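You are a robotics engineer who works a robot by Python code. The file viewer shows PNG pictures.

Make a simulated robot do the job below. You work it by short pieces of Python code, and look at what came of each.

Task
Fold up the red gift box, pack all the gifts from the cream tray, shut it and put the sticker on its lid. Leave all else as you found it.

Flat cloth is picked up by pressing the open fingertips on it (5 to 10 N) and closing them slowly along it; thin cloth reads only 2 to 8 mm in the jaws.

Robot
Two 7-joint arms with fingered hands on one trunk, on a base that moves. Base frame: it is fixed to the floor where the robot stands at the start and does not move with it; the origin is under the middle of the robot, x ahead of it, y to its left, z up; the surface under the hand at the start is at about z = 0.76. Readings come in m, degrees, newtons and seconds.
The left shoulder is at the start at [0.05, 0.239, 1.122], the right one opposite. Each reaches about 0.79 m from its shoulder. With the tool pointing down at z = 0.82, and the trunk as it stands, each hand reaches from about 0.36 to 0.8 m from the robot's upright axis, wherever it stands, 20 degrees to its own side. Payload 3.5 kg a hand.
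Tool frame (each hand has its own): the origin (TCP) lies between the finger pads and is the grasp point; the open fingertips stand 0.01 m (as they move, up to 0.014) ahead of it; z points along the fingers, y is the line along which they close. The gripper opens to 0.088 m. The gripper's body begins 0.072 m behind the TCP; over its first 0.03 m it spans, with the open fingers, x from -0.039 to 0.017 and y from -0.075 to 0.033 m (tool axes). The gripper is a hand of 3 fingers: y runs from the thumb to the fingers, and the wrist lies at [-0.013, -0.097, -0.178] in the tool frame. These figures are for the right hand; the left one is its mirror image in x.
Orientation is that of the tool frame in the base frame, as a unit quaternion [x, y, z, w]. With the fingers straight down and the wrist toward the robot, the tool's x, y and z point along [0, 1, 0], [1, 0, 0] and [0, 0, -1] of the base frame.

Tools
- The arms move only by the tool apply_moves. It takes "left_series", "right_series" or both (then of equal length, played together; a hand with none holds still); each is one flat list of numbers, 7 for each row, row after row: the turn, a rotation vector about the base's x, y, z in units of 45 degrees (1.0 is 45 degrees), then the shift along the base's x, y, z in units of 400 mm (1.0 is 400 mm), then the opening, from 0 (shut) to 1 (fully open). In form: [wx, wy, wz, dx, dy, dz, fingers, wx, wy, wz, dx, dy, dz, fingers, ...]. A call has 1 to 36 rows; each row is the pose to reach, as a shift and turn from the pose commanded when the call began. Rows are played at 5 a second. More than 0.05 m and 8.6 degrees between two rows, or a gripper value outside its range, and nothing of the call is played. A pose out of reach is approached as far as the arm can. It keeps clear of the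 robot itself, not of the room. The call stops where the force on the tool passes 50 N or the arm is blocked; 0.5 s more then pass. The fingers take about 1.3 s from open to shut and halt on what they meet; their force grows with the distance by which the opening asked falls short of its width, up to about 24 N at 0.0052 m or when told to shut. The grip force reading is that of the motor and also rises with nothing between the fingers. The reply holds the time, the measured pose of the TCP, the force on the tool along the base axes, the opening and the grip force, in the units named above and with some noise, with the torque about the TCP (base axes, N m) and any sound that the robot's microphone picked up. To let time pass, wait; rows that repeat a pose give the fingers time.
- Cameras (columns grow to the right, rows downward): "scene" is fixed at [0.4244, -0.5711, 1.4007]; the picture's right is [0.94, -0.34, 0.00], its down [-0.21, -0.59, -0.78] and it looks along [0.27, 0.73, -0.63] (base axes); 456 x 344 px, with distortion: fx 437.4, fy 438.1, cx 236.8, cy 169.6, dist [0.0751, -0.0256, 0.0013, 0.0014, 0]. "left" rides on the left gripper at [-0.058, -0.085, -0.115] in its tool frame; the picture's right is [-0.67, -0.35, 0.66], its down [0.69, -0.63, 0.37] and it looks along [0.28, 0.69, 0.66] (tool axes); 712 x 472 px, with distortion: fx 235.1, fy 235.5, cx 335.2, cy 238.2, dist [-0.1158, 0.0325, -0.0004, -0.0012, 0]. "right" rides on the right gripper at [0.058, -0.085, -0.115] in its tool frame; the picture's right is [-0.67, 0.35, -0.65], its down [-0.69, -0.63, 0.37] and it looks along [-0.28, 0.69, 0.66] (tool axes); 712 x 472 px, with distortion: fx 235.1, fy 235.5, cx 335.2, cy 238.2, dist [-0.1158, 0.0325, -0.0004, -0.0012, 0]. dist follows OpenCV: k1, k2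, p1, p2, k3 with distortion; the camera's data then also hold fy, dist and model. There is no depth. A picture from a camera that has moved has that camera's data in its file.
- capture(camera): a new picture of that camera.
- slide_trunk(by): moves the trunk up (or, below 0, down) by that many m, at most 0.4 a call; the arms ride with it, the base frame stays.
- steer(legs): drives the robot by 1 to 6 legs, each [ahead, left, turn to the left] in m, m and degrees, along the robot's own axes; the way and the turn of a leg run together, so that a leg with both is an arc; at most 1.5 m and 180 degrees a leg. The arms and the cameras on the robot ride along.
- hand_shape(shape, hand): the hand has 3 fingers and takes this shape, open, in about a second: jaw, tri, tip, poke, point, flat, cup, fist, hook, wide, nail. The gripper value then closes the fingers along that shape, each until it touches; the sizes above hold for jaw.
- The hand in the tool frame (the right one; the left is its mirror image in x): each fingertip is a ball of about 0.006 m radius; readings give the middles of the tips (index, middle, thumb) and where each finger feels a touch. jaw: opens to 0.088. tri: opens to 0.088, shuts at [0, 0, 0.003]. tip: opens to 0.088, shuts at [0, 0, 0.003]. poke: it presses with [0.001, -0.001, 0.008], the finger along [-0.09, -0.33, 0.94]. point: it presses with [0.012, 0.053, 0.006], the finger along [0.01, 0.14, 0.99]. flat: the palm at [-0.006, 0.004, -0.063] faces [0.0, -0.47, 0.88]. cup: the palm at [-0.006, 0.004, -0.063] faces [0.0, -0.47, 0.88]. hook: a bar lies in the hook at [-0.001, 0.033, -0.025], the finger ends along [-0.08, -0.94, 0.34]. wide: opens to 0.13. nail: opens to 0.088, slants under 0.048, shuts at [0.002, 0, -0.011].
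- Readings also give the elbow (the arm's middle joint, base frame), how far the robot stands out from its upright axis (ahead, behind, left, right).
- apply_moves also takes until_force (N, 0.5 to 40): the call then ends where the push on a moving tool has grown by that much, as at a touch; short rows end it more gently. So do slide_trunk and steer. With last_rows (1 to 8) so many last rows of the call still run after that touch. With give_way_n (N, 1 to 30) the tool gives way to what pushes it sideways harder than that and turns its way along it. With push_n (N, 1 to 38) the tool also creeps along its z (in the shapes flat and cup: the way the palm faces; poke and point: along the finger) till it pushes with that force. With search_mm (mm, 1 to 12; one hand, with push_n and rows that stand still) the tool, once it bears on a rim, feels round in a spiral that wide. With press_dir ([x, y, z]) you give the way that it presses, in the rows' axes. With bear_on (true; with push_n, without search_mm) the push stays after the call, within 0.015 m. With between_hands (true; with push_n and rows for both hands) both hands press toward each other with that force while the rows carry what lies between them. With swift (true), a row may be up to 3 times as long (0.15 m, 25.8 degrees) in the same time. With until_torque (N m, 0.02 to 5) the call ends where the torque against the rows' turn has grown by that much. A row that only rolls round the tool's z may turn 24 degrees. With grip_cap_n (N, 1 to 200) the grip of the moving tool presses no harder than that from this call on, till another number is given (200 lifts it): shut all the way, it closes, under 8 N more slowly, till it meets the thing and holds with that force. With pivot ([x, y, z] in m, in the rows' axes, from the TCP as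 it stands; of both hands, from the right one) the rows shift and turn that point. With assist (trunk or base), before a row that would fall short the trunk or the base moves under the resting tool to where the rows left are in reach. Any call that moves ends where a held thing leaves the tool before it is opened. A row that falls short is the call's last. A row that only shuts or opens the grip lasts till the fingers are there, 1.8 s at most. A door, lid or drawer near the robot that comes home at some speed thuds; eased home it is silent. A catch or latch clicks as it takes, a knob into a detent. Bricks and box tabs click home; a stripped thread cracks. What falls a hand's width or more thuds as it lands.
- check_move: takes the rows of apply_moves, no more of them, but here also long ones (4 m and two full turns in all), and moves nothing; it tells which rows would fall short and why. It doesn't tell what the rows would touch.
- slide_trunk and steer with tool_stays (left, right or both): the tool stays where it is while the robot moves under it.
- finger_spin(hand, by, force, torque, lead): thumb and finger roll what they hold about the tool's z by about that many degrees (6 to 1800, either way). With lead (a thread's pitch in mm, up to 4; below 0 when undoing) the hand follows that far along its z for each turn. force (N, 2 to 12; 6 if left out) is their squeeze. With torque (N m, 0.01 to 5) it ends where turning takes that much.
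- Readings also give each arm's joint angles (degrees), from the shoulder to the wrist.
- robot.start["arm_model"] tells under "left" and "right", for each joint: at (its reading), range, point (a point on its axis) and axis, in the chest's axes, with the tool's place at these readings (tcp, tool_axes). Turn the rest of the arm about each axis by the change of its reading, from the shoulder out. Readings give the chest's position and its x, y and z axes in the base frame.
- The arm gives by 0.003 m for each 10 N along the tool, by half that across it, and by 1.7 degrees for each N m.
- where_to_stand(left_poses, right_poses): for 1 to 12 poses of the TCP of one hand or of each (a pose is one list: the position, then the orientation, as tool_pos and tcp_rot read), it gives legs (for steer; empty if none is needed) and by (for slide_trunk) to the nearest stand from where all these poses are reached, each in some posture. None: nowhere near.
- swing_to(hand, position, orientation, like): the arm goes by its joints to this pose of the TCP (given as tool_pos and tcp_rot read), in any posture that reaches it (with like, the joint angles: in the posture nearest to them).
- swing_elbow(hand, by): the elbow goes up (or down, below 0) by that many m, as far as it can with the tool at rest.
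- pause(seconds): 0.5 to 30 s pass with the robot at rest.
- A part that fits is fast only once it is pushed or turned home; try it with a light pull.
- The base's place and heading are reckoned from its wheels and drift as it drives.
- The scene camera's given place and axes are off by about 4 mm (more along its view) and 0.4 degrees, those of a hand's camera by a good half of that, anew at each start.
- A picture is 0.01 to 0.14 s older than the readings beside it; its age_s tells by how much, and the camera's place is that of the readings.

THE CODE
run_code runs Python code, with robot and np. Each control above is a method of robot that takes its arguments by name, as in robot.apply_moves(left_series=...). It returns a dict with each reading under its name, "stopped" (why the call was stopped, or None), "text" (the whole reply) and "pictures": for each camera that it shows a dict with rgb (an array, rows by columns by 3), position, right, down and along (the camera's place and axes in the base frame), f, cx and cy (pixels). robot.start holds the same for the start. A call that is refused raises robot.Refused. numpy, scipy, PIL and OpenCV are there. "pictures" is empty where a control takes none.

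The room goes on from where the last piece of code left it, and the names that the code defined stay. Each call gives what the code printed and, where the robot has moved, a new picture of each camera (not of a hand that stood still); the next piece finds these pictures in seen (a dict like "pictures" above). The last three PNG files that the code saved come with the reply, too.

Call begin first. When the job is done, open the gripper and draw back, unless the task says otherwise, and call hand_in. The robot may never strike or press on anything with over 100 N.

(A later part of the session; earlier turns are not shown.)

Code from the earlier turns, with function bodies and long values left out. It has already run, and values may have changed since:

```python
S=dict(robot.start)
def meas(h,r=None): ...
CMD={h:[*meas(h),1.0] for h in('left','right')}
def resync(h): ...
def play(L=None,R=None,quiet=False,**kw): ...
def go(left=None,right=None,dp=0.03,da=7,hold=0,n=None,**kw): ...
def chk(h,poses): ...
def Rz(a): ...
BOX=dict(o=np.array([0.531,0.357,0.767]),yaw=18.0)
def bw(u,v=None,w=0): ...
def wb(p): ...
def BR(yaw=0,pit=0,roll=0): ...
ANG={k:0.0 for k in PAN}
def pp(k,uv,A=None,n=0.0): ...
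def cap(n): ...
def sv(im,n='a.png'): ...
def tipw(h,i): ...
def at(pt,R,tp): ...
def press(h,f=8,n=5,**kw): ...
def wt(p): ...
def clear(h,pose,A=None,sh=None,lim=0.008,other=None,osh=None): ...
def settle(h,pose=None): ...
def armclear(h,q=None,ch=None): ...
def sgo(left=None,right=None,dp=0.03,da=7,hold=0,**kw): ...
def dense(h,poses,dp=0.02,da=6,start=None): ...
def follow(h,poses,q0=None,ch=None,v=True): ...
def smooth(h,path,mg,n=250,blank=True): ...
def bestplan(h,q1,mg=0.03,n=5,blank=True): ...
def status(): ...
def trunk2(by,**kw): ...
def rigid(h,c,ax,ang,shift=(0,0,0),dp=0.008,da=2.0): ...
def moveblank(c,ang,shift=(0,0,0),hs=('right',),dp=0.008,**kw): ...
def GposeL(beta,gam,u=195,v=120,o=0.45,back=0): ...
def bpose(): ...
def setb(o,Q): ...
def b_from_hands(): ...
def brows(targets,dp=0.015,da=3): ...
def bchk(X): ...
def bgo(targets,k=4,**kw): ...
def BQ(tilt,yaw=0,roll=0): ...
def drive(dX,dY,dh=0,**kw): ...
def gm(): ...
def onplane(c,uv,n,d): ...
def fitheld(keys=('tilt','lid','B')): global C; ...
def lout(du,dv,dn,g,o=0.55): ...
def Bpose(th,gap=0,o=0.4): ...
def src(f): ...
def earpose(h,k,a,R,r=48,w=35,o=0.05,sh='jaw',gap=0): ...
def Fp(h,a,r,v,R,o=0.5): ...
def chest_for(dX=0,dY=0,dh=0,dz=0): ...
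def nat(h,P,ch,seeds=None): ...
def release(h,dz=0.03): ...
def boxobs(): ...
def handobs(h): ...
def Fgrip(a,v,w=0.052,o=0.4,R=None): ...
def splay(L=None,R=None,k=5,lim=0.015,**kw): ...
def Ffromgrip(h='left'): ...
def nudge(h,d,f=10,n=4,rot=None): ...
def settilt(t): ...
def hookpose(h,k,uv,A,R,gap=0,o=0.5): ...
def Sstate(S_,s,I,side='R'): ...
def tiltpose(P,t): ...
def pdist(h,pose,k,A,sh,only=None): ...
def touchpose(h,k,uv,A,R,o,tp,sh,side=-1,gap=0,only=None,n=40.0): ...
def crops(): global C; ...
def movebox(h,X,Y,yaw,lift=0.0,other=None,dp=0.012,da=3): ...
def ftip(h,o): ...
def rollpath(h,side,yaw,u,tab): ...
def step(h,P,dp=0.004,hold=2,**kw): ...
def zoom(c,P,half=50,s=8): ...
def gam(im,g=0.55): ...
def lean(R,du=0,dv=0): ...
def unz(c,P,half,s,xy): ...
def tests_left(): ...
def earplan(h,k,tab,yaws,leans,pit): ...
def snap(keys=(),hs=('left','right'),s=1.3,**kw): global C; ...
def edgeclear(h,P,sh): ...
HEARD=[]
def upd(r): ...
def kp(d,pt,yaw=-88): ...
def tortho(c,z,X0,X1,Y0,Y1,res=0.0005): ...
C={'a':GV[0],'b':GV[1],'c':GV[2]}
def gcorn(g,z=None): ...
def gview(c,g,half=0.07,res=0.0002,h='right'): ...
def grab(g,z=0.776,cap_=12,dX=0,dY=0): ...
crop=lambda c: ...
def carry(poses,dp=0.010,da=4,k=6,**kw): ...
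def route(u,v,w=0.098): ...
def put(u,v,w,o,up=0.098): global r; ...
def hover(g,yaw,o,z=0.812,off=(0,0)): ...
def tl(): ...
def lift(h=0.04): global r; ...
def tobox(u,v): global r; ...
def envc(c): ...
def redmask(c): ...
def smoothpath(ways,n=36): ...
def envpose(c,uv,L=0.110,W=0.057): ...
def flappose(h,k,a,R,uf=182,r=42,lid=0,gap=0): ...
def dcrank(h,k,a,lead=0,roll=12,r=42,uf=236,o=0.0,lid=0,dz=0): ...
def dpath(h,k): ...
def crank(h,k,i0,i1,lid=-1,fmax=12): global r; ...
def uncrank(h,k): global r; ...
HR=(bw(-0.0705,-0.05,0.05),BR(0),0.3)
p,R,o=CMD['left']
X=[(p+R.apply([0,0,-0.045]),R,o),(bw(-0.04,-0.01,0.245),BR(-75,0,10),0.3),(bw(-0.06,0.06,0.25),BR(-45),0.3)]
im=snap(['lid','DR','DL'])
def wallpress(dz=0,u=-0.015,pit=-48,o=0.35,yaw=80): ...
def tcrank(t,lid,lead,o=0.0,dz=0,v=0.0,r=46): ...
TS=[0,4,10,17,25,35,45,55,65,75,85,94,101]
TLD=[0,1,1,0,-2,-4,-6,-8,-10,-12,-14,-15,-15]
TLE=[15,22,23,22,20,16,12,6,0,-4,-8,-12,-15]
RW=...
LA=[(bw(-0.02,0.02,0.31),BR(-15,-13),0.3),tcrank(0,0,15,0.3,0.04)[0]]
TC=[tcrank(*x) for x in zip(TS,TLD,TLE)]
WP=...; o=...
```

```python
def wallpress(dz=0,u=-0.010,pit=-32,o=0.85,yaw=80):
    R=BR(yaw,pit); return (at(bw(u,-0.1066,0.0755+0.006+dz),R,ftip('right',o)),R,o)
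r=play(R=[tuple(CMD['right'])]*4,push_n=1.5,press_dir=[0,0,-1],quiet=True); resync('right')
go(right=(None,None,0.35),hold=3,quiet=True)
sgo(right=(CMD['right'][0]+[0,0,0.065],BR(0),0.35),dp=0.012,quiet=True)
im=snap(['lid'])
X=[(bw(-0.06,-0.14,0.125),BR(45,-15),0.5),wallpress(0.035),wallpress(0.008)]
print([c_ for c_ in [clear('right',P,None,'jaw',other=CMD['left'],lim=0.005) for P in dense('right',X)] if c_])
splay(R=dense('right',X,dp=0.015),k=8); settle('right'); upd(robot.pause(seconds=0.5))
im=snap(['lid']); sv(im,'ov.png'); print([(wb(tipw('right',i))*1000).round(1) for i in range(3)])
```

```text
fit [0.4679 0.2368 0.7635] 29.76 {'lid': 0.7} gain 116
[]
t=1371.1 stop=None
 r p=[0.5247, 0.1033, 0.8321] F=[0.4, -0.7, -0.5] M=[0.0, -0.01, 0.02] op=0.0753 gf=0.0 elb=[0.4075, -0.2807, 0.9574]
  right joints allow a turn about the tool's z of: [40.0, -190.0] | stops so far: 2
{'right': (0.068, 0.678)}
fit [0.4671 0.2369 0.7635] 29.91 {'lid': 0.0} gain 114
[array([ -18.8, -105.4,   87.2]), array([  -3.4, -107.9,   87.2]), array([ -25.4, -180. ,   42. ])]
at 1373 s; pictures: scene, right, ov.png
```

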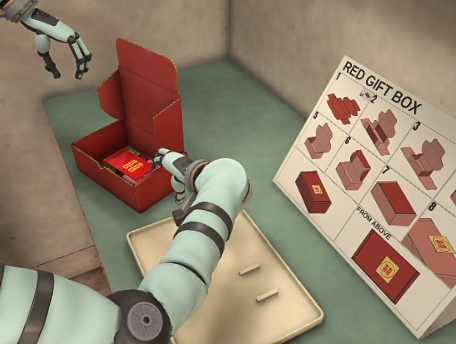

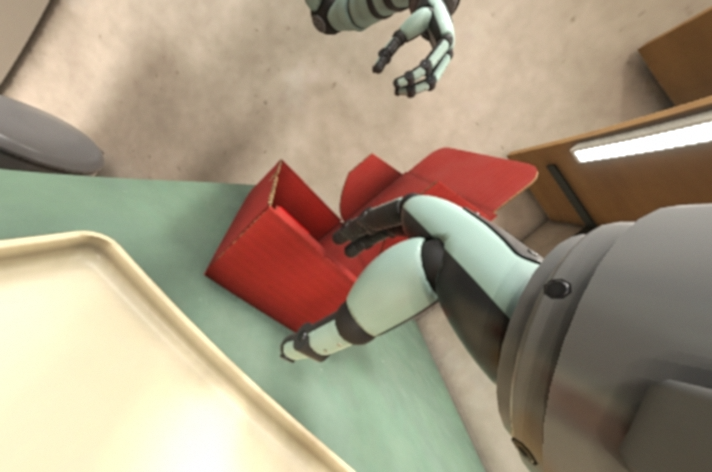

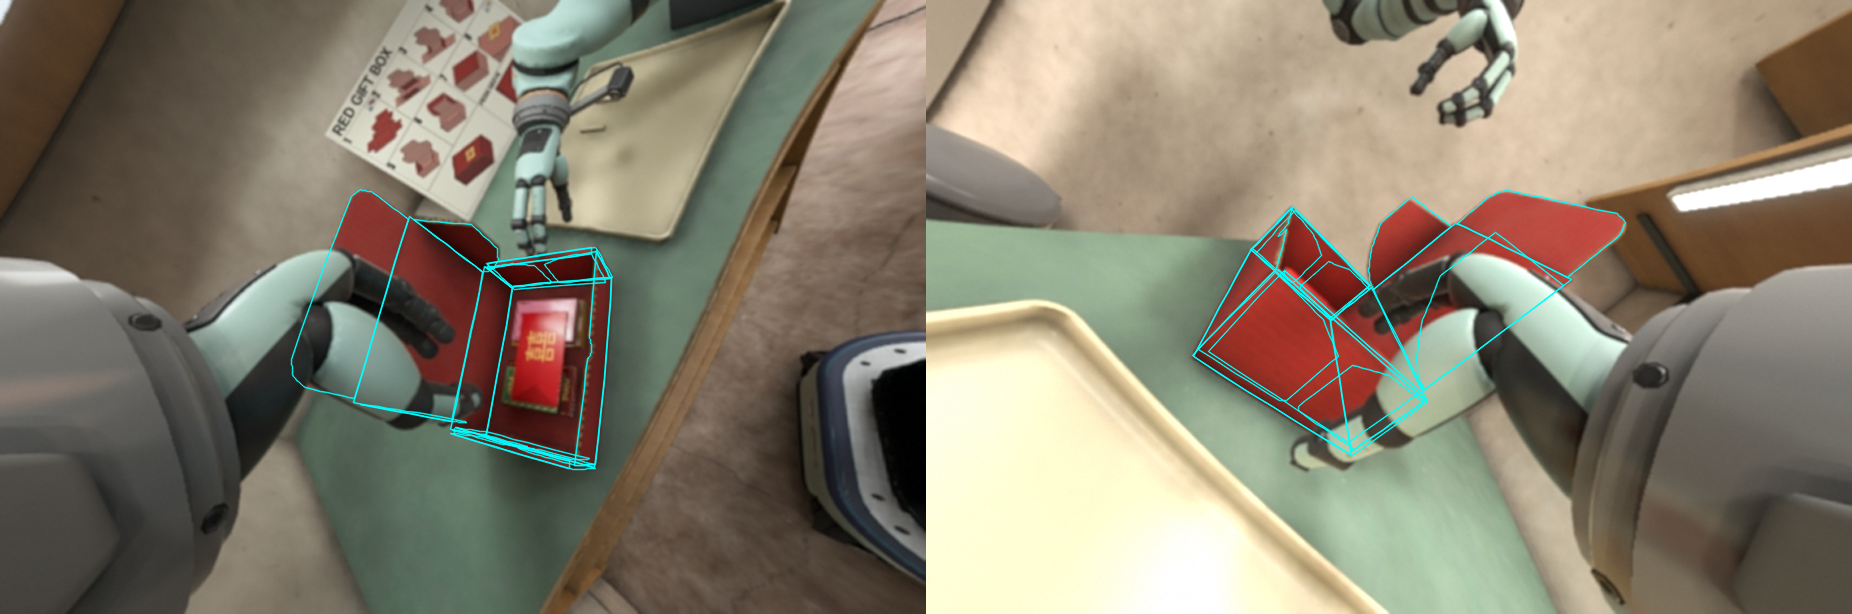

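```python
def touchn(h):
    p,R=meas(h); ln=[l for l in S['text'].split('\n') if l.startswith(h+'_touch')]
    if not ln: print('no touch'); return
    T=eval(ln[0].split(':',1)[1].replace('-,','None,').replace('-]','None]'))
    for i,t in enumerate(T):
        if t is not None: print(i,'tip',(wb(tipw(h,i))*1000).round(1),'contact',(wb(p+R.apply(t))*1000).round(1))
r=go(right=wallpress(-0.006),dp=0.002,until_force=3,quiet=True); resync('right')
r=press('right',9,n=8,press_dir=[0,0,-1]); touchn('right')
```

```text
t=1374.8 stop=stopped in row 8 (right hand): the force on the tool changed by as much as was asked; the commanded pose now lies on the row's line, as far along as the tool got
 r p=[0.5202, 0.1026, 0.8227] F=[0.7, 0.2, 0.2] M=[0.04, 0.02, -0.04] op=0.075 gf=0.0 elb=[0.4037, -0.277, 0.9549]
  right_touch: [[0.0056, 0.0416, 0.0082], [-0.0088, 0.042, 0.0077], -] | right joints allow a turn about the tool's z of: [40.0, -180.0] | stops so far: 2 | stopped in row 8 (right hand): the force on the tool changed by as much as was asked; the commanded pose now lies on the row's line, as far along as the tool got
   >> heard: click, click, click, click
t=1376.9 stop=None
 r p=[0.5212, 0.1044, 0.8191] F=[-0.3, 0.0, 10.6] M=[0.39, 0.09, 0.02] op=0.076 gf=0.0 elb=[0.4001, -0.2741, 0.9521]
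  right_touch: [[0.0053, 0.0432, 0.0057], [-0.0086, 0.0426, 0.0063], -] | right joints allow a turn about the tool's z of: [40.0, -180.0] | heard: click, click, click, click | stops so far: 2
0 tip [ -17.  -102.4   77.6] contact [ -17.6 -102.1   74.2]
1 tip [  -4.2 -105.6   77.3] contact [  -4.  -104.7   73.4]
at 1377 s; pictures: scene, right
```

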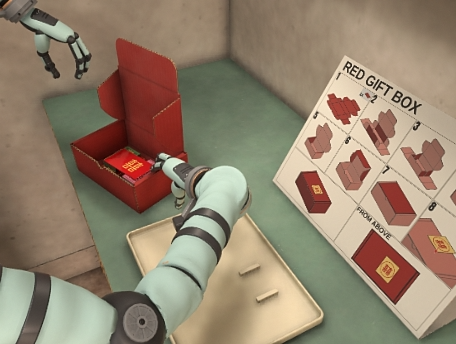

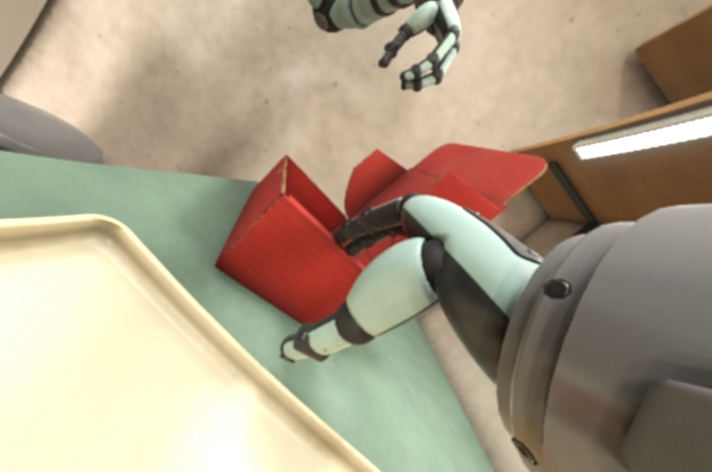

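```python
print(HEARD)
upd(robot.pause(seconds=0.5)); im=snap(['lid']); sv(im,'ov.png'); touchn('right')
sv(np.hstack([gam(zoom(C['left'],bw(0,-0.1,0.04),70,6),0.6),zoom(C['right'],bw(-0.02,-0.1,0.06),70,6)]),'z.png')
```

```text
[(961.5, 'heard: click, click'), (962.4, 'heard: click, click, click, click'), (963.8, 'heard: click, click'), (1376.9, 'heard: click, click, click, click')]
fit [0.4655 0.2375 0.7635] 29.81 {'lid': 0.1} gain 294
0 tip [ -16.6 -105.4   76.9] contact [ -17.  -104.7   73.6]
1 tip [  -2.9 -107.    77.8] contact [  -2.3 -106.4   72.4]
at 1377 s; pictures: scene, ov.png, z.png
```

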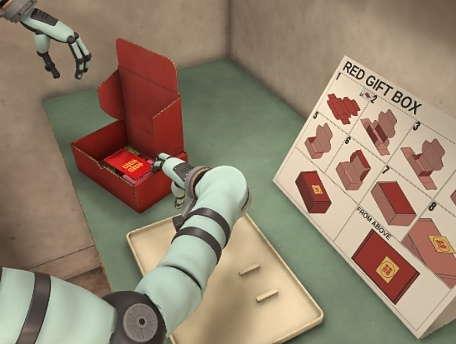

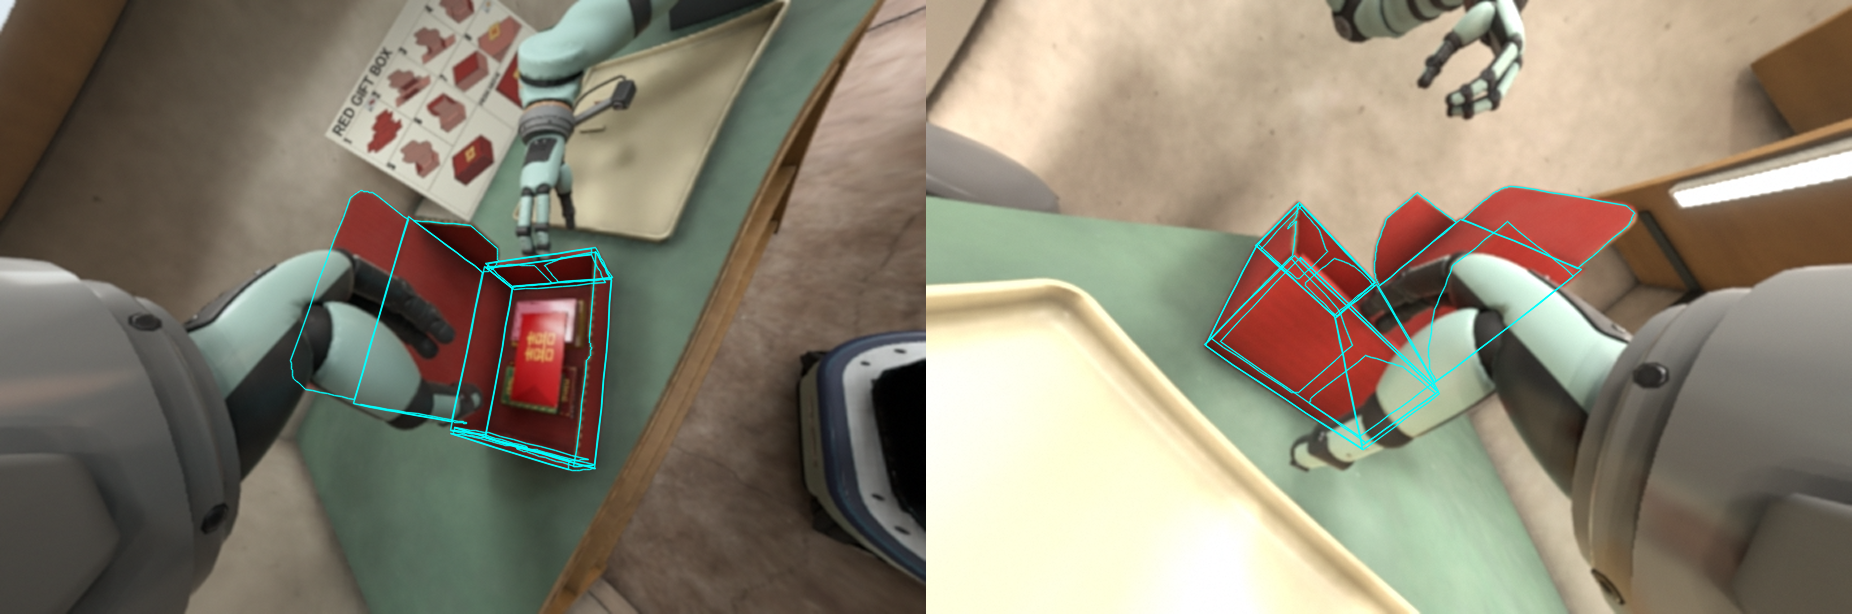

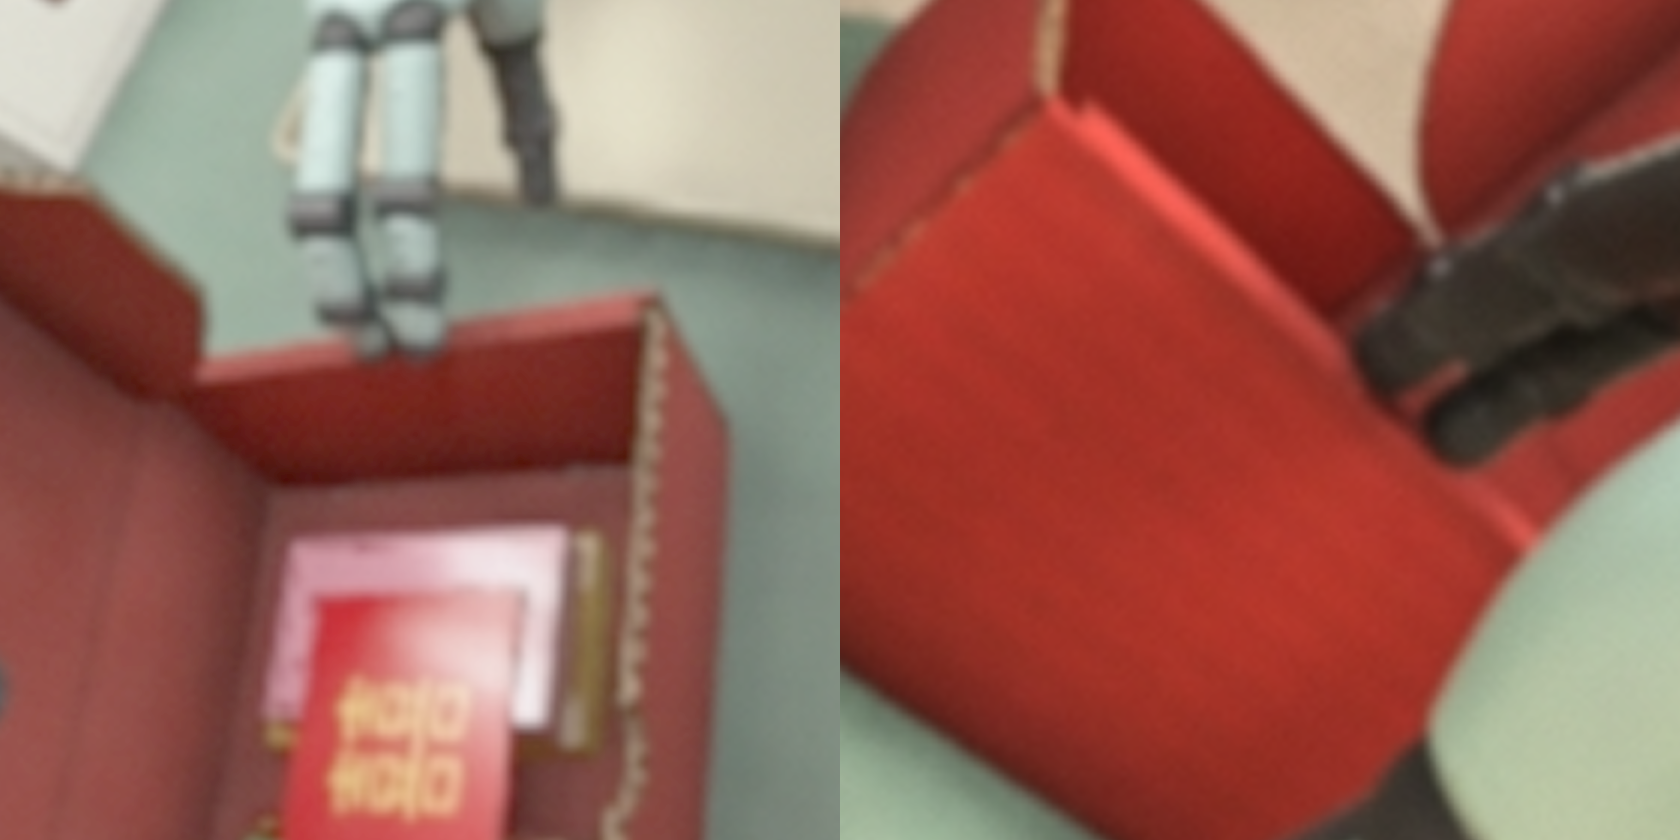

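```python
ca=cap('left')
r=play(R=[tuple(CMD['right'])]*6,push_n=1.0,press_dir=[0,0,-1]); resync('right')
r=go(right=(CMD['right'][0]+[0,0,0.004],None,None),hold=2); cb=cap('left')
r=go(right=wallpress(-0.006),dp=0.002,until_force=3,quiet=True); resync('right')
r=press('right',8,n=8,press_dir=[0,0,-1]); touchn('right'); cc_=cap('left')
sv(np.hstack([gam(zoom(c_,bw(0,-0.1,0.035),50,6),0.55) for c_ in(ca,cb,cc_)]),'z.png')
```

```text
t=1379.1 stop=None
 r p=[0.5216, 0.1018, 0.8238] F=[-0.2, 0.0, 1.3] M=[0.06, 0.02, -0.01] op=0.0745 gf=0.1 elb=[0.4068, -0.2785, 0.9549]
  right_touch: [[0.0054, 0.0393, 0.0081], [-0.0092, 0.0426, 0.0099], -] | right joints allow a turn about the tool's z of: [40.0, -190.0] | stops so far: 2
t=1379.8 stop=None
 r p=[0.5214, 0.1047, 0.8259] F=[0.2, 0.0, 0.6] M=[0.02, 0.0, -0.03] op=0.0746 gf=0.1 elb=[0.4045, -0.2773, 0.9577]
  right joints allow a turn about the tool's z of: [40.0, -190.0] | stops so far: 2
t=1381.4 stop=stopped in row 5 (right hand): the force on the tool changed by as much as was asked; the commanded pose now lies on the row's line, as far along as the tool got
 r p=[0.521, 0.1046, 0.8203] F=[0.3, 0.0, 1.9] M=[0.08, -0.01, -0.01] op=0.0756 gf=0.0 elb=[0.405, -0.2762, 0.9569]
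  right_touch: [[0.0047, 0.0408, 0.0071], [-0.0092, 0.0413, 0.0082], -] | right joints allow a turn about the tool's z of: [40.0, -180.0] | stops so far: 2 | stopped in row 5 (right hand): the force on the tool changed by as much as was asked; the commanded pose now lies on the row's line, as far along as the tool got
t=1383.5 stop=None
 r p=[0.5224, 0.1045, 0.8204] F=[0.6, -0.2, 7.8] M=[0.32, 0.14, -0.02] op=0.0757 gf=0.0 elb=[0.4019, -0.274, 0.9525]
  right_touch: [[0.0041, 0.0428, 0.0065], [-0.0086, 0.0439, 0.0061], -] | right joints allow a turn about the tool's z of: [40.0, -180.0] | stops so far: 2
0 tip [ -15.3 -103.8   76.9] contact [ -14.1 -104.1   74.5]
1 tip [  -1.2 -107.9   78.5] contact [  -1.4 -105.5   75.5]
at 1384 s; pictures: scene, z.png
```

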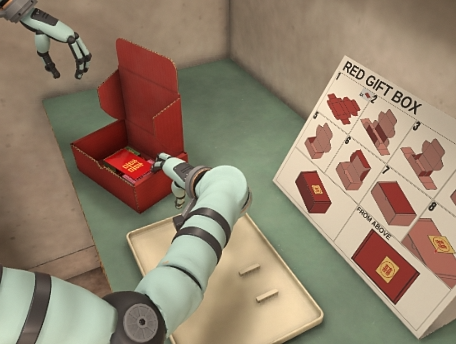

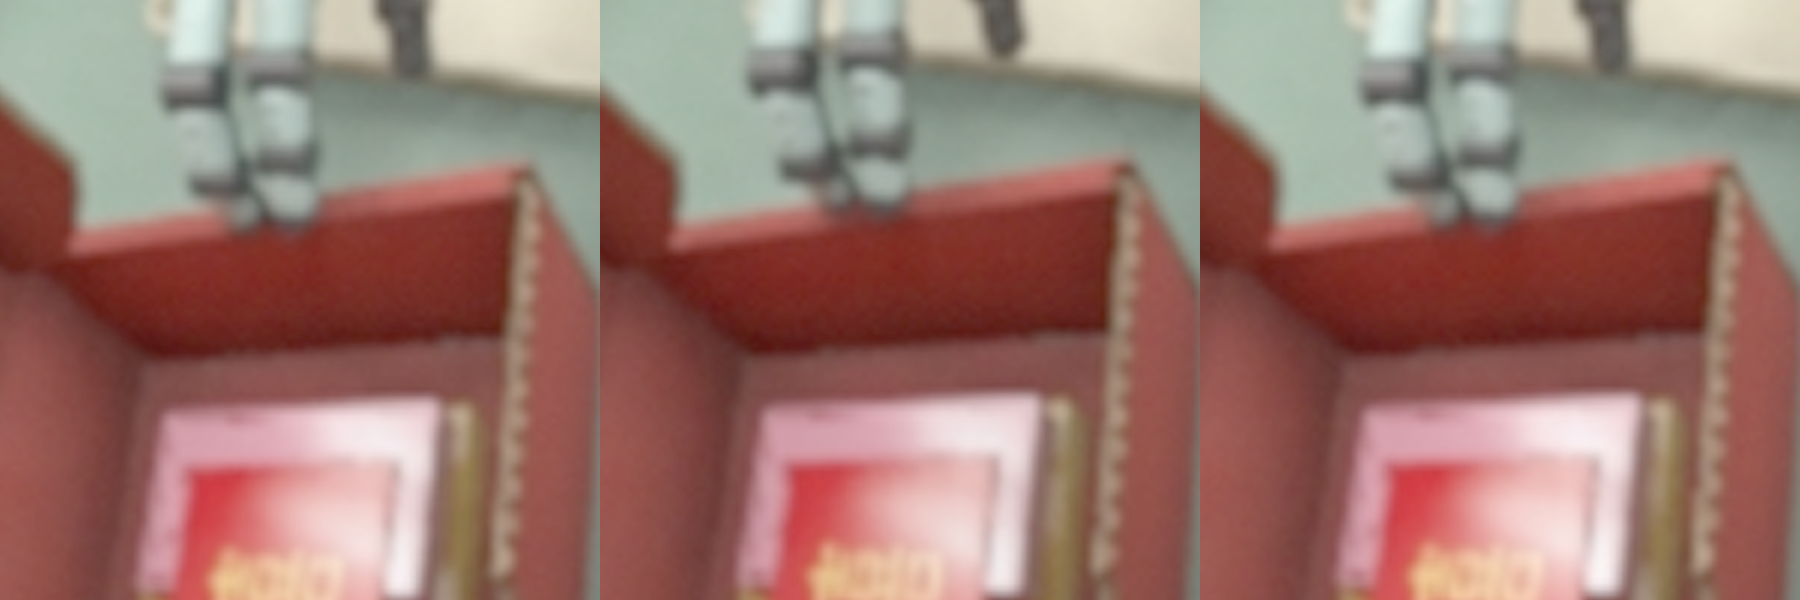

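```python
def lpress(dz=0,u=-0.022,pit=-5,o=0.5,yaw=-78):
    R=BR(yaw,pit); return (at(bw(u,0.1056,0.0755+0.006+dz),R,ftip('left',o)),R,o)
im=snap(['lid'])
X=[(bw(-0.07,0.13,0.2),BR(-70,-5),0.5),lpress(0.035),lpress(0.008)]
print([c_ for c_ in [clear('left',P,None,'jaw',lim=0.004) for P in dense('left',X)] if c_]); follow('left',X)
```

```text
fit [0.4663 0.2378 0.7635] 29.42 {'lid': 0.1} gain 89
[]
   [ 51.  68. -32. 114. 114. -74.   3.] marg 30 elb [-0.    0.49  1.07] (0.279, 0.074)
   [ 48.  57. -35.  97. 115. -76. -18.] marg 47 elb [0.03 0.47 1.02] (0.194, 0.1)
   [ 46.  55. -35.  95. 112. -74. -21.] marg 49 elb [0.03 0.46 1.01] (0.167, 0.105)
at 1384 s; pictures: none, as the robot has not moved
```

```python
splay(L=dense('left',X,dp=0.018),k=6,lim=0.03,quiet=True); settle('left')
print([(wb(tipw('left',i))*1000).round(1) for i in range(3)])
r=go(left=lpress(-0.007),dp=0.002,until_force=3,quiet=True); resync('left'); touchn('left')
r=play(L=[tuple(CMD['left'])]*9,push_n=12,press_dir=[0,0,-1]); resync('left'); touchn('left')
r=play(L=[tuple(CMD['left'])]*5,push_n=1,press_dir=[0,0,-1],quiet=True); resync('left')
r=go(left=lpress(0.05),dp=0.012); c=cap('left'); print(HEARD[-3:])
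sv(gam(zoom(c,bw(0,0.1,0.035),110,4),0.6),'z.png')
```

```text
[array([-28.4, 104. ,  89.9]), array([-14.7, 107.8,  90. ]), array([-34.5, 160.6,  86.4])]
t=1391.8 stop=stopped in row 7 (left hand): the force on the tool changed by as much as was asked; the commanded pose now lies on the row's line, as far along as the tool got
 l p=[0.3762, 0.3383, 0.8457] F=[-0.2, 0.2, 0.9] M=[0.03, 0.01, 0.01] op=0.0435 gf=0.0 elb=[0.0246, 0.4609, 1.0025]
  right_touch: [[0.005, 0.0417, 0.0068], [-0.0098, 0.0434, 0.0091], -] | left joints allow a turn about the tool's z of: [220.0, -130.0] | stops so far: 2 | stopped in row 7 (left hand): the force on the tool changed by as much as was asked; the commanded pose now lies on the row's line, as far along as the tool got
no touch
t=1393.8 stop=None
 l p=[0.375, 0.3384, 0.8442] F=[-1.8, 1.4, 11.8] M=[-0.32, -0.18, -0.02] op=0.0439 gf=0.0 elb=[0.0206, 0.46, 0.9995]
  left_touch: [[-0.0084, 0.0294, 0.0093], -, -] | right_touch: [[0.0057, 0.042, 0.0071], [-0.0097, 0.0428, 0.0081], -] | left joints allow a turn about the tool's z of: [220.0, -130.0] | stops so far: 2
0 tip [-30.6 104.   80.7] contact [-32.3 101.2  74.3]
t=1396.6 stop=None
 l p=[0.3747, 0.3384, 0.8964] F=[-0.8, -0.3, 0.3] M=[0.02, 0.02, 0.02] op=0.0443 gf=0.1 elb=[0.0254, 0.4761, 1.0302]
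  right_touch: [[0.0059, 0.0414, 0.0071], [-0.0106, 0.043, 0.0077], -] | left joints allow a turn about the tool's z of: [90.0, -120.0] | stops so far: 2
[(962.4, 'heard: click, click, click, click'), (963.8, 'heard: click, click'), (1376.9, 'heard: click, click, click, click')]
at 1397 s; pictures: scene, left, z.png
```

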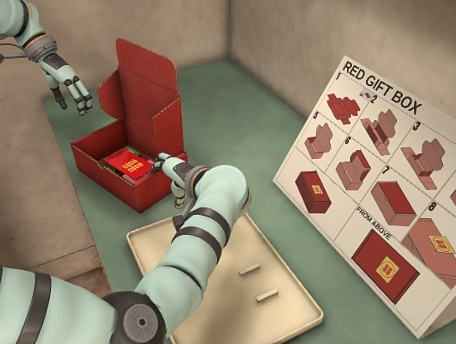

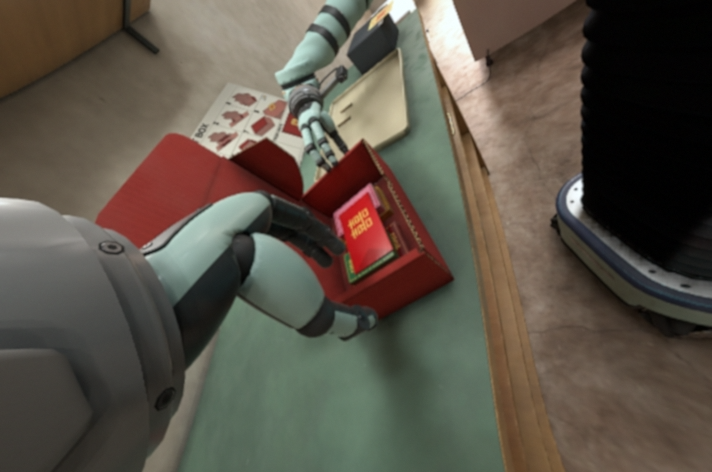

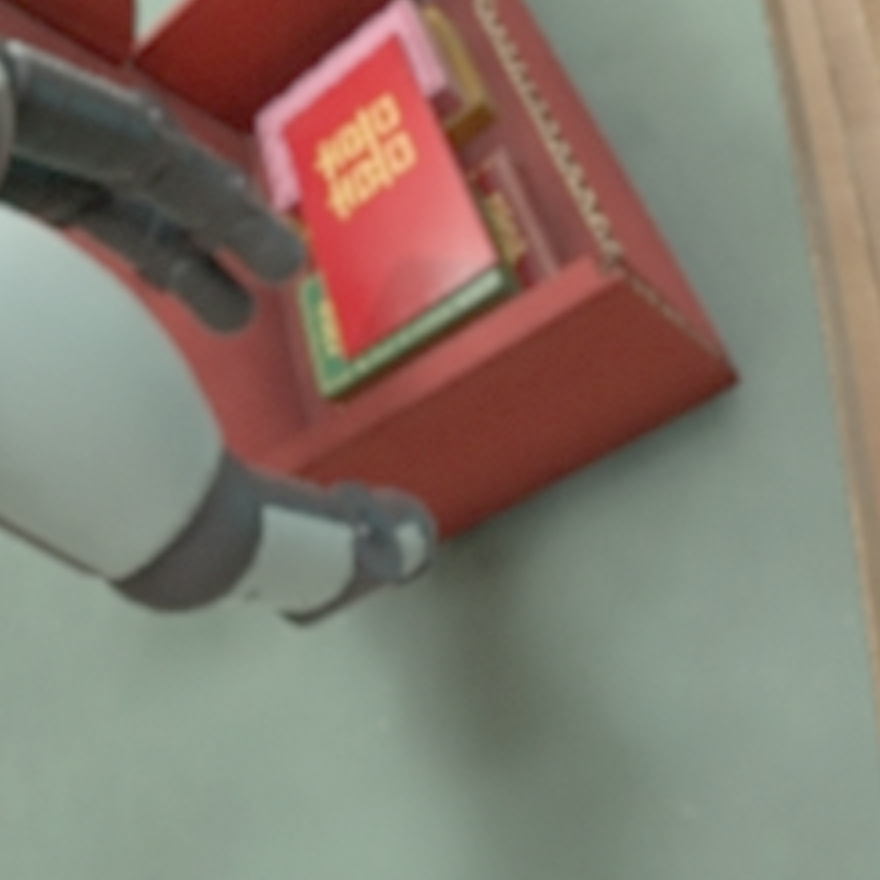

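```python
WP=tuple(CMD['right'])
LA=[(bw(-0.08,0.12,0.24),BR(-55,-5),0.3),(bw(-0.02,0.03,0.31),BR(-20,-13),0.3),tcrank(0,0,15,0.3,0.04)[0]]
print([c_ for c_ in [clear('left',P,None,'jaw',other=WP,lim=0.005) for P in dense('left',LA)] if c_]); follow('left',LA)
splay(L=dense('left',LA,dp=0.02),k=6,lim=0.03); settle('left'); upd(robot.pause(seconds=0.5))
im=snap(['lid','T']); sv(im,'ov.png'); print(S['right_wrist_force']); touchn('right')
TC=[tcrank(*x) for x in zip(TS,TLD,TLE)]
r=chk('left',[c_[0] for c_ in TC[::2]])
```

```text
[]
   [ 58.  73. -35. 123. 104. -73.  30.] marg 21 elb [-0.    0.5   1.11] (0.321, 0.068)
   [ 84.  55. -50. 119.  83. -98.  92.] marg 25 elb [0.12 0.46 1.15] (0.356, 0.127)
   [  91.   40.  -59.   93.   76. -106.  105.] marg 51 elb [0.19 0.4  1.15] (0.335, 0.194)
t=1402.7 stop=None
 l p=[0.5271, 0.2738, 1.0612] F=[0.5, -0.7, -1.0] M=[0.02, 0.02, -0.01] op=0.0267 gf=0.0 elb=[0.1904, 0.3993, 1.153]
  right_touch: [[0.0053, 0.0417, 0.0076], [-0.0111, 0.0433, 0.0081], -] | left joints allow a turn about the tool's z of: [130.0, -50.0] | stops so far: 2
{'left': (0.339, 0.194)}
fit [0.4671 0.2366 0.7635] 29.49 {'lid': 0.1, 'T': 1.4} gain 274
[-0.4, 0.7, 7.9]
0 tip [ -17.3 -104.6   77.6] contact [ -17.4 -103.9   74. ]
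1 tip [  -4.  -107.8   78.6] contact [  -2.8 -105.4   73.9]
every row is in reach
left fingertips at the last pose, as now bent (base frame): [[0.532, 0.268, 0.988], [0.525, 0.28, 0.988], [0.517, 0.265, 0.952]]
at 1405 s; pictures: scene, left, ov.png
```

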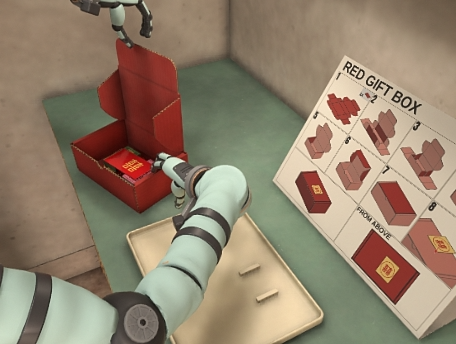

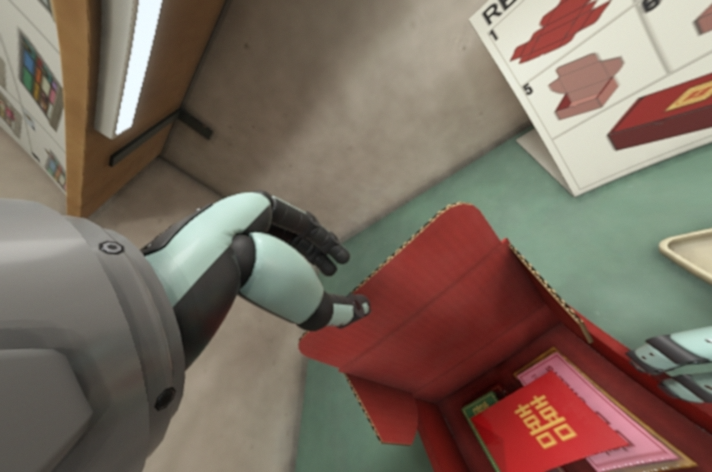

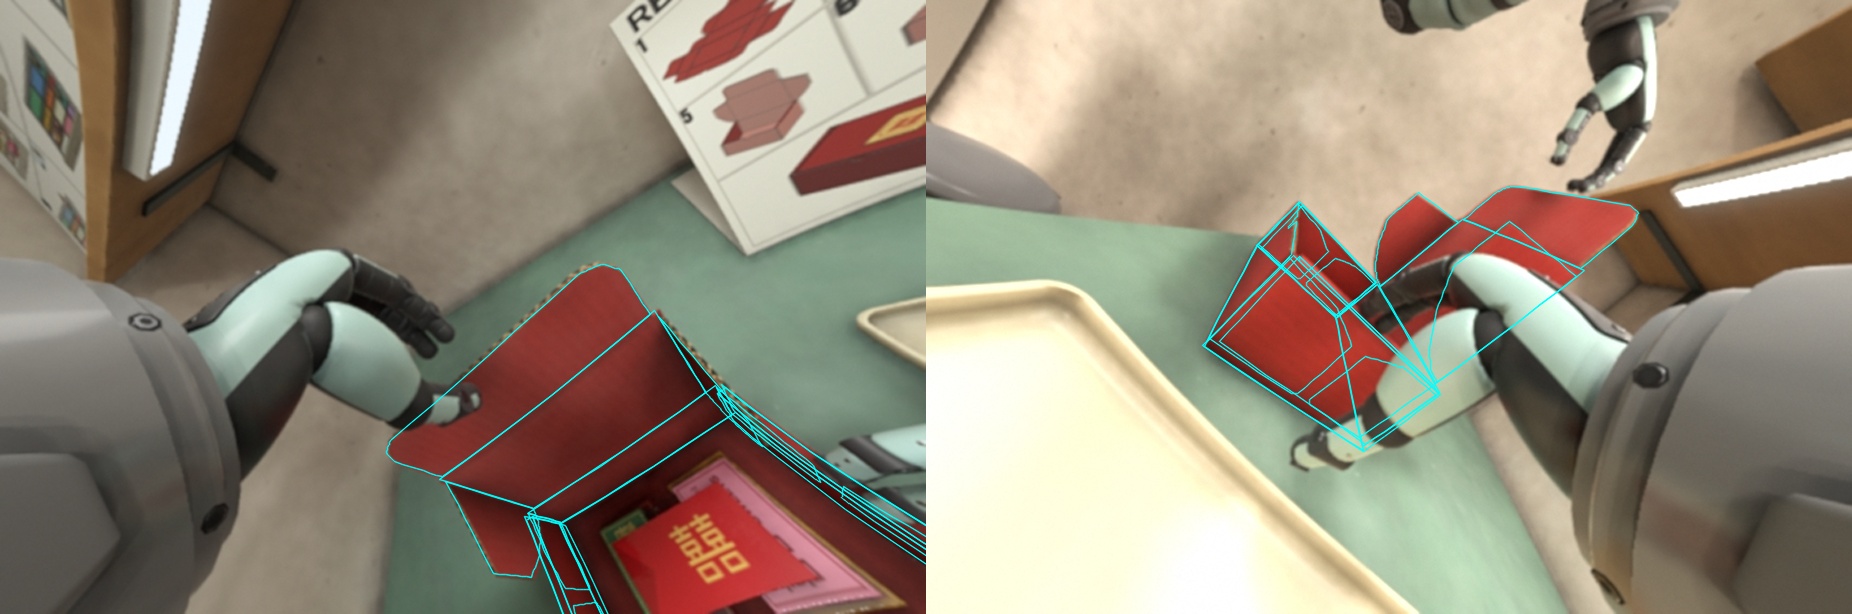

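```python
def tstep(i0,i1,fmax=14):
    global r
    for x in list(zip(TS,TLD,TLE))[i0:i1]:
        P=tcrank(*x)[0]; P=(P[0]+[0,0,-0.001],P[1],P[2])
        for tr in range(3):
            r=play(L=dense('left',[P],dp=0.005,da=4),quiet=True)
            if not(r['stopped'] and 'held thing' in r['stopped']): break
        Rb=Rz(-BOX['yaw'])
        print(x,'F',Rb.apply(S['left_wrist_force']).round(1),'M',Rb.apply(S['left_moment']).round(2),'op',S['left_opening'],'| hold',Rb.apply(S['right_wrist_force']).round(1),r['stopped'])
        if r['stopped'] or np.linalg.norm(S['left_wrist_force'])>fmax: return False
    return True
r=go(left=tcrank(1,0,14,0.3)[0],dp=0.008,until_force=3,quiet=True); settle('left')
r=go(left=(None,None,0.0),hold=3,grip_cap_n=200)
ok=tstep(1,7); ANG.update(T=45,lid=-6); im=snap(['lid','T']); sv(im,'ov.png')
```

```text
t=1411.6 stop=None
 l p=[0.5336, 0.2755, 1.0181] F=[1.0, -1.4, -2.0] M=[-0.04, 0.08, 0.02] op=0.0 gf=24.0 elb=[0.1893, 0.3993, 1.1254]
  left_touch: [[-0.0042, 0.0011, 0.0028], [0.011, 0.0009, 0.0025], [0.0003, -0.0019, 0.0031]] | right_touch: [[0.0044, 0.0429, 0.0066], [-0.011, 0.0434, 0.0077], -] | left joints allow a turn about the tool's z of: [130.0, -50.0] | stops so far: 2
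(4, 1, 22) F [-1.  -0.6  0.3] M [0.01 0.24 0.07] op 0.0 | hold [ 0.8 -0.4  8. ] None
(10, 1, 23) F [-1.3 -2.6  0.3] M [0.03 0.28 0.02] op 0.0 | hold [1.3 2.  8.2] None
(17, 0, 22) F [-1.7 -1.2  0.5] M [-0.01  0.34  0.08] op 0.0 | hold [1.  2.3 8. ] None
(25, -2, 20) F [-1.8 -1.7 -0.2] M [0.04 0.36 0.07] op 0.0 | hold [-0.2  1.7  7.8] None
(35, -4, 16) F [-1.8 -3.9  2.9] M [-0.01  0.33 -0.02] op 0.0 | hold [3.3 1.4 9.2] None
(45, -6, 12) F [-1.1 -2.5  5.6] M [0.03 0.2  0.06] op 0.0 | hold [0.9 2.2 8.5] None
fit [0.467  0.2377 0.7635] 29.43 {'lid': -4.1, 'T': 41.3} gain 1017
at 1416 s; pictures: scene, left, ov.png
```

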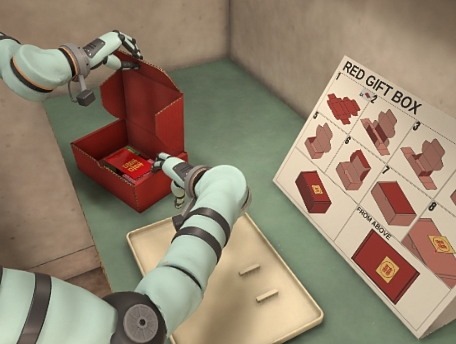

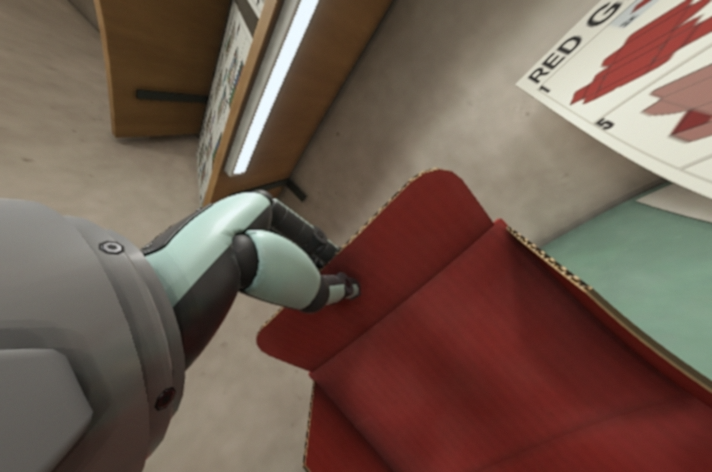

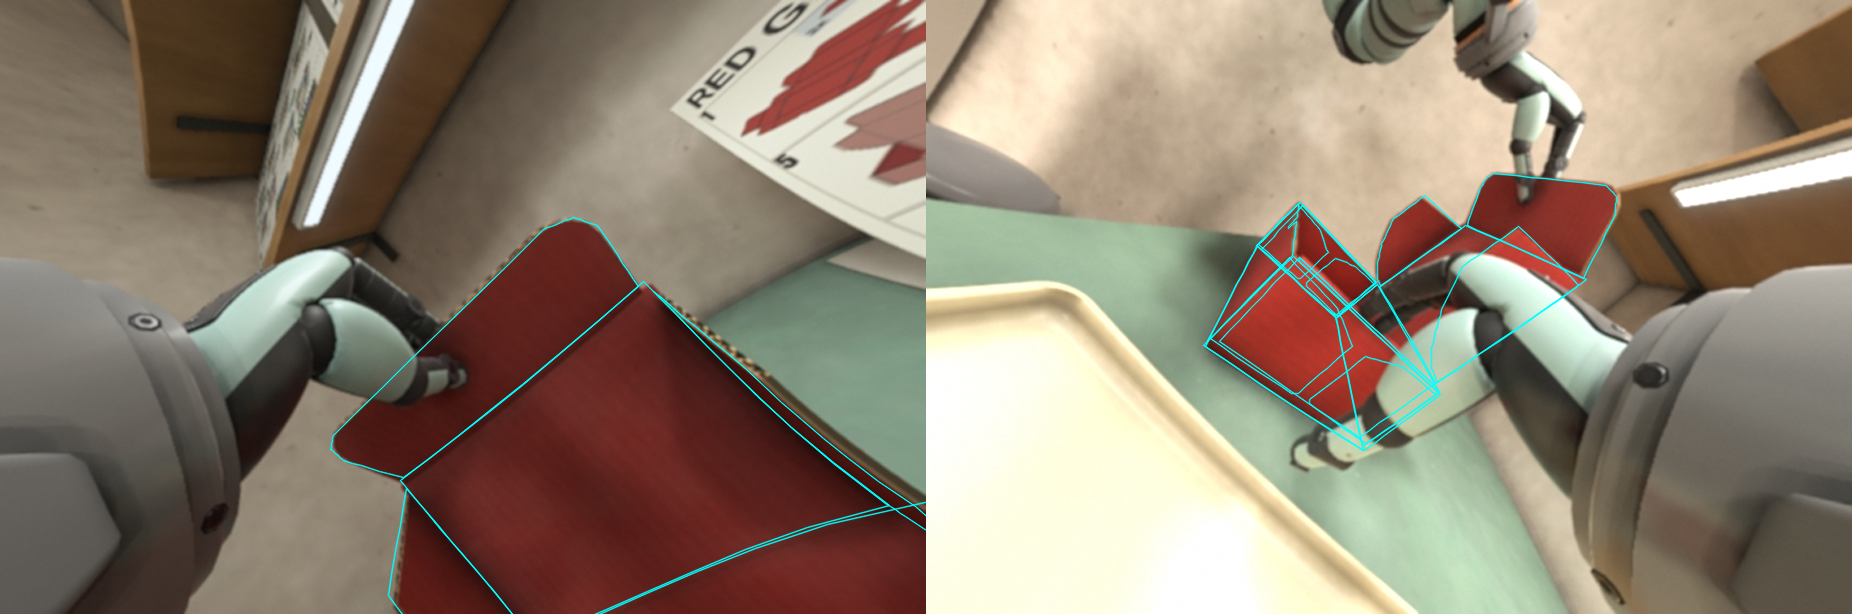

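```python
TLE[7:]=[8,5,2,-1,-4,-7]
TC=[tcrank(*x) for x in zip(TS,TLD,TLE)]
print([(a,{k:v for k,v in clear('left',P,A,'jaw',other=WP,osh='jaw').items() if k not in('T:index','T:middle','T:thumb')}) for a,(P,A) in list(zip(TS,TC))[7:]])
q=follow('left',[c_[0] for c_ in TC[7:]],v=False); print(q.round(),armclear('left',q))
ok=tstep(7,13); ANG.update(T=98,lid=-14); im=snap(['lid','T']); sv(im,'ov.png')
```

```text
[(55, {}), (65, {}), (75, {}), (85, {}), (94, {}), (101, {})]
[  71.   33.  -85.   94.  -13. -112.  146.] (0.105, 0.204)
(55, -8, 8) F [-2.3 -4.8  6.4] M [-0.02  0.11  0.01] op 0.0 | hold [3.  4.1 6.8] None
(65, -10, 5) F [-1.1 -2.6  8.1] M [ 0.02 -0.    0.04] op 0.0 | hold [1.3 2.6 8.1] None
(75, -12, 2) F [-0.5 -2.3  7.6] M [-0.02  0.    0.03] op 0.0 | hold [1.9 1.6 8.3] None
(85, -14, -1) F [ 0.1 -1.9  5.9] M [ 0.02 -0.03 -0.01] op 0.0 | hold [2.3 1.9 6.6] None
(94, -15, -4) F [-1.9 -3.1  5.8] M [ 0.03 -0.07 -0.01] op 0.0 | hold [2.3 2.8 6.7] None
(101, -15, -7) F [-1.1 -2.4  5.5] M [ 0.03 -0.07 -0.02] op 0.0 | hold [1.6 2.3 7.5] None
fit [0.4681 0.2378 0.7635] 28.86 {'lid': -14.4, 'T': 97.5} gain 560
at 1422 s; pictures: scene, left, ov.png
```

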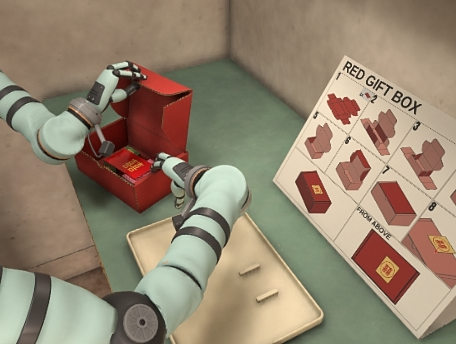

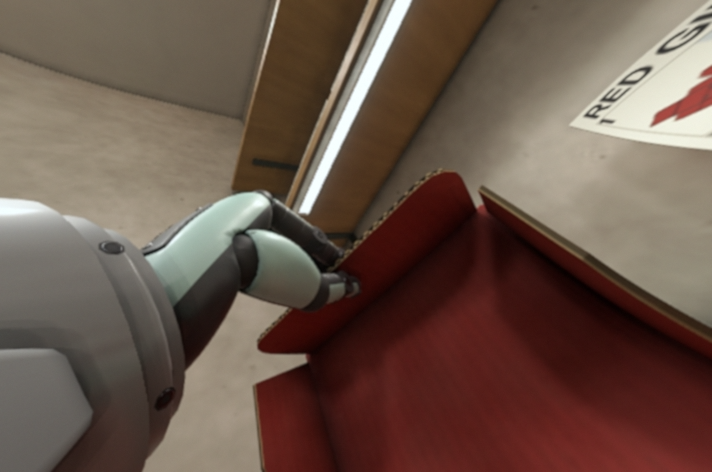

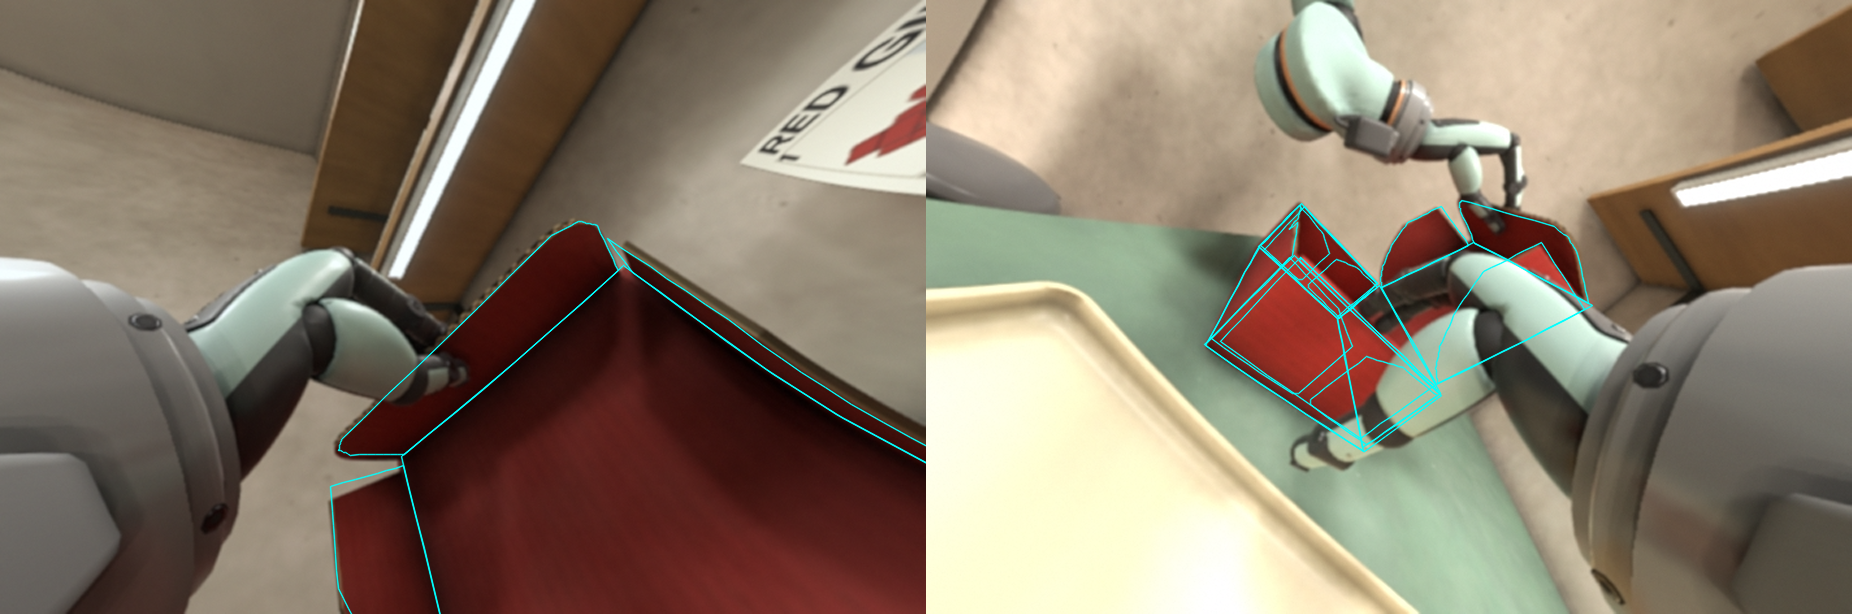

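```python
X=[tcrank(*x)[0] for x in((92,-11,-4),(82,-6,-3),(72,-1,-3))]
r=play(L=dense('left',X,dp=0.005,da=4),quiet=True); print(r['stopped'])
r=go(left=(None,None,0.45),n=4,hold=3,quiet=True); resync('left'); p,R,o=CMD['left']
r=sgo(left=(p+R.apply([0,0,-0.045]),R,o),dp=0.01,quiet=True)
r=sgo(left=(bw(-0.04,0,0.27),BR(0,-30),0.6),dp=0.015,quiet=True); upd(robot.pause(seconds=1))
ANG.update(T=70,lid=-1); im=snap(['lid','T','DL','DR']); sv(im,'ov.png'); touchn('right'); print(S['right_wrist_force'])
```

```text
None
fit [0.4648 0.2359 0.7635] 28.86 {'lid': -4.3, 'T': 65.9, 'DL': 98.3, 'DR': 111.0} gain 2508
0 tip [ -13.3 -104.8   76.2] contact [ -12.4 -104.3   70.6]
1 tip [   0.5 -106.4   76.1] contact [   3.8 -104.3   71.9]
[0.1, 0.9, 8.6]
at 1432 s; pictures: scene, left, ov.png
```

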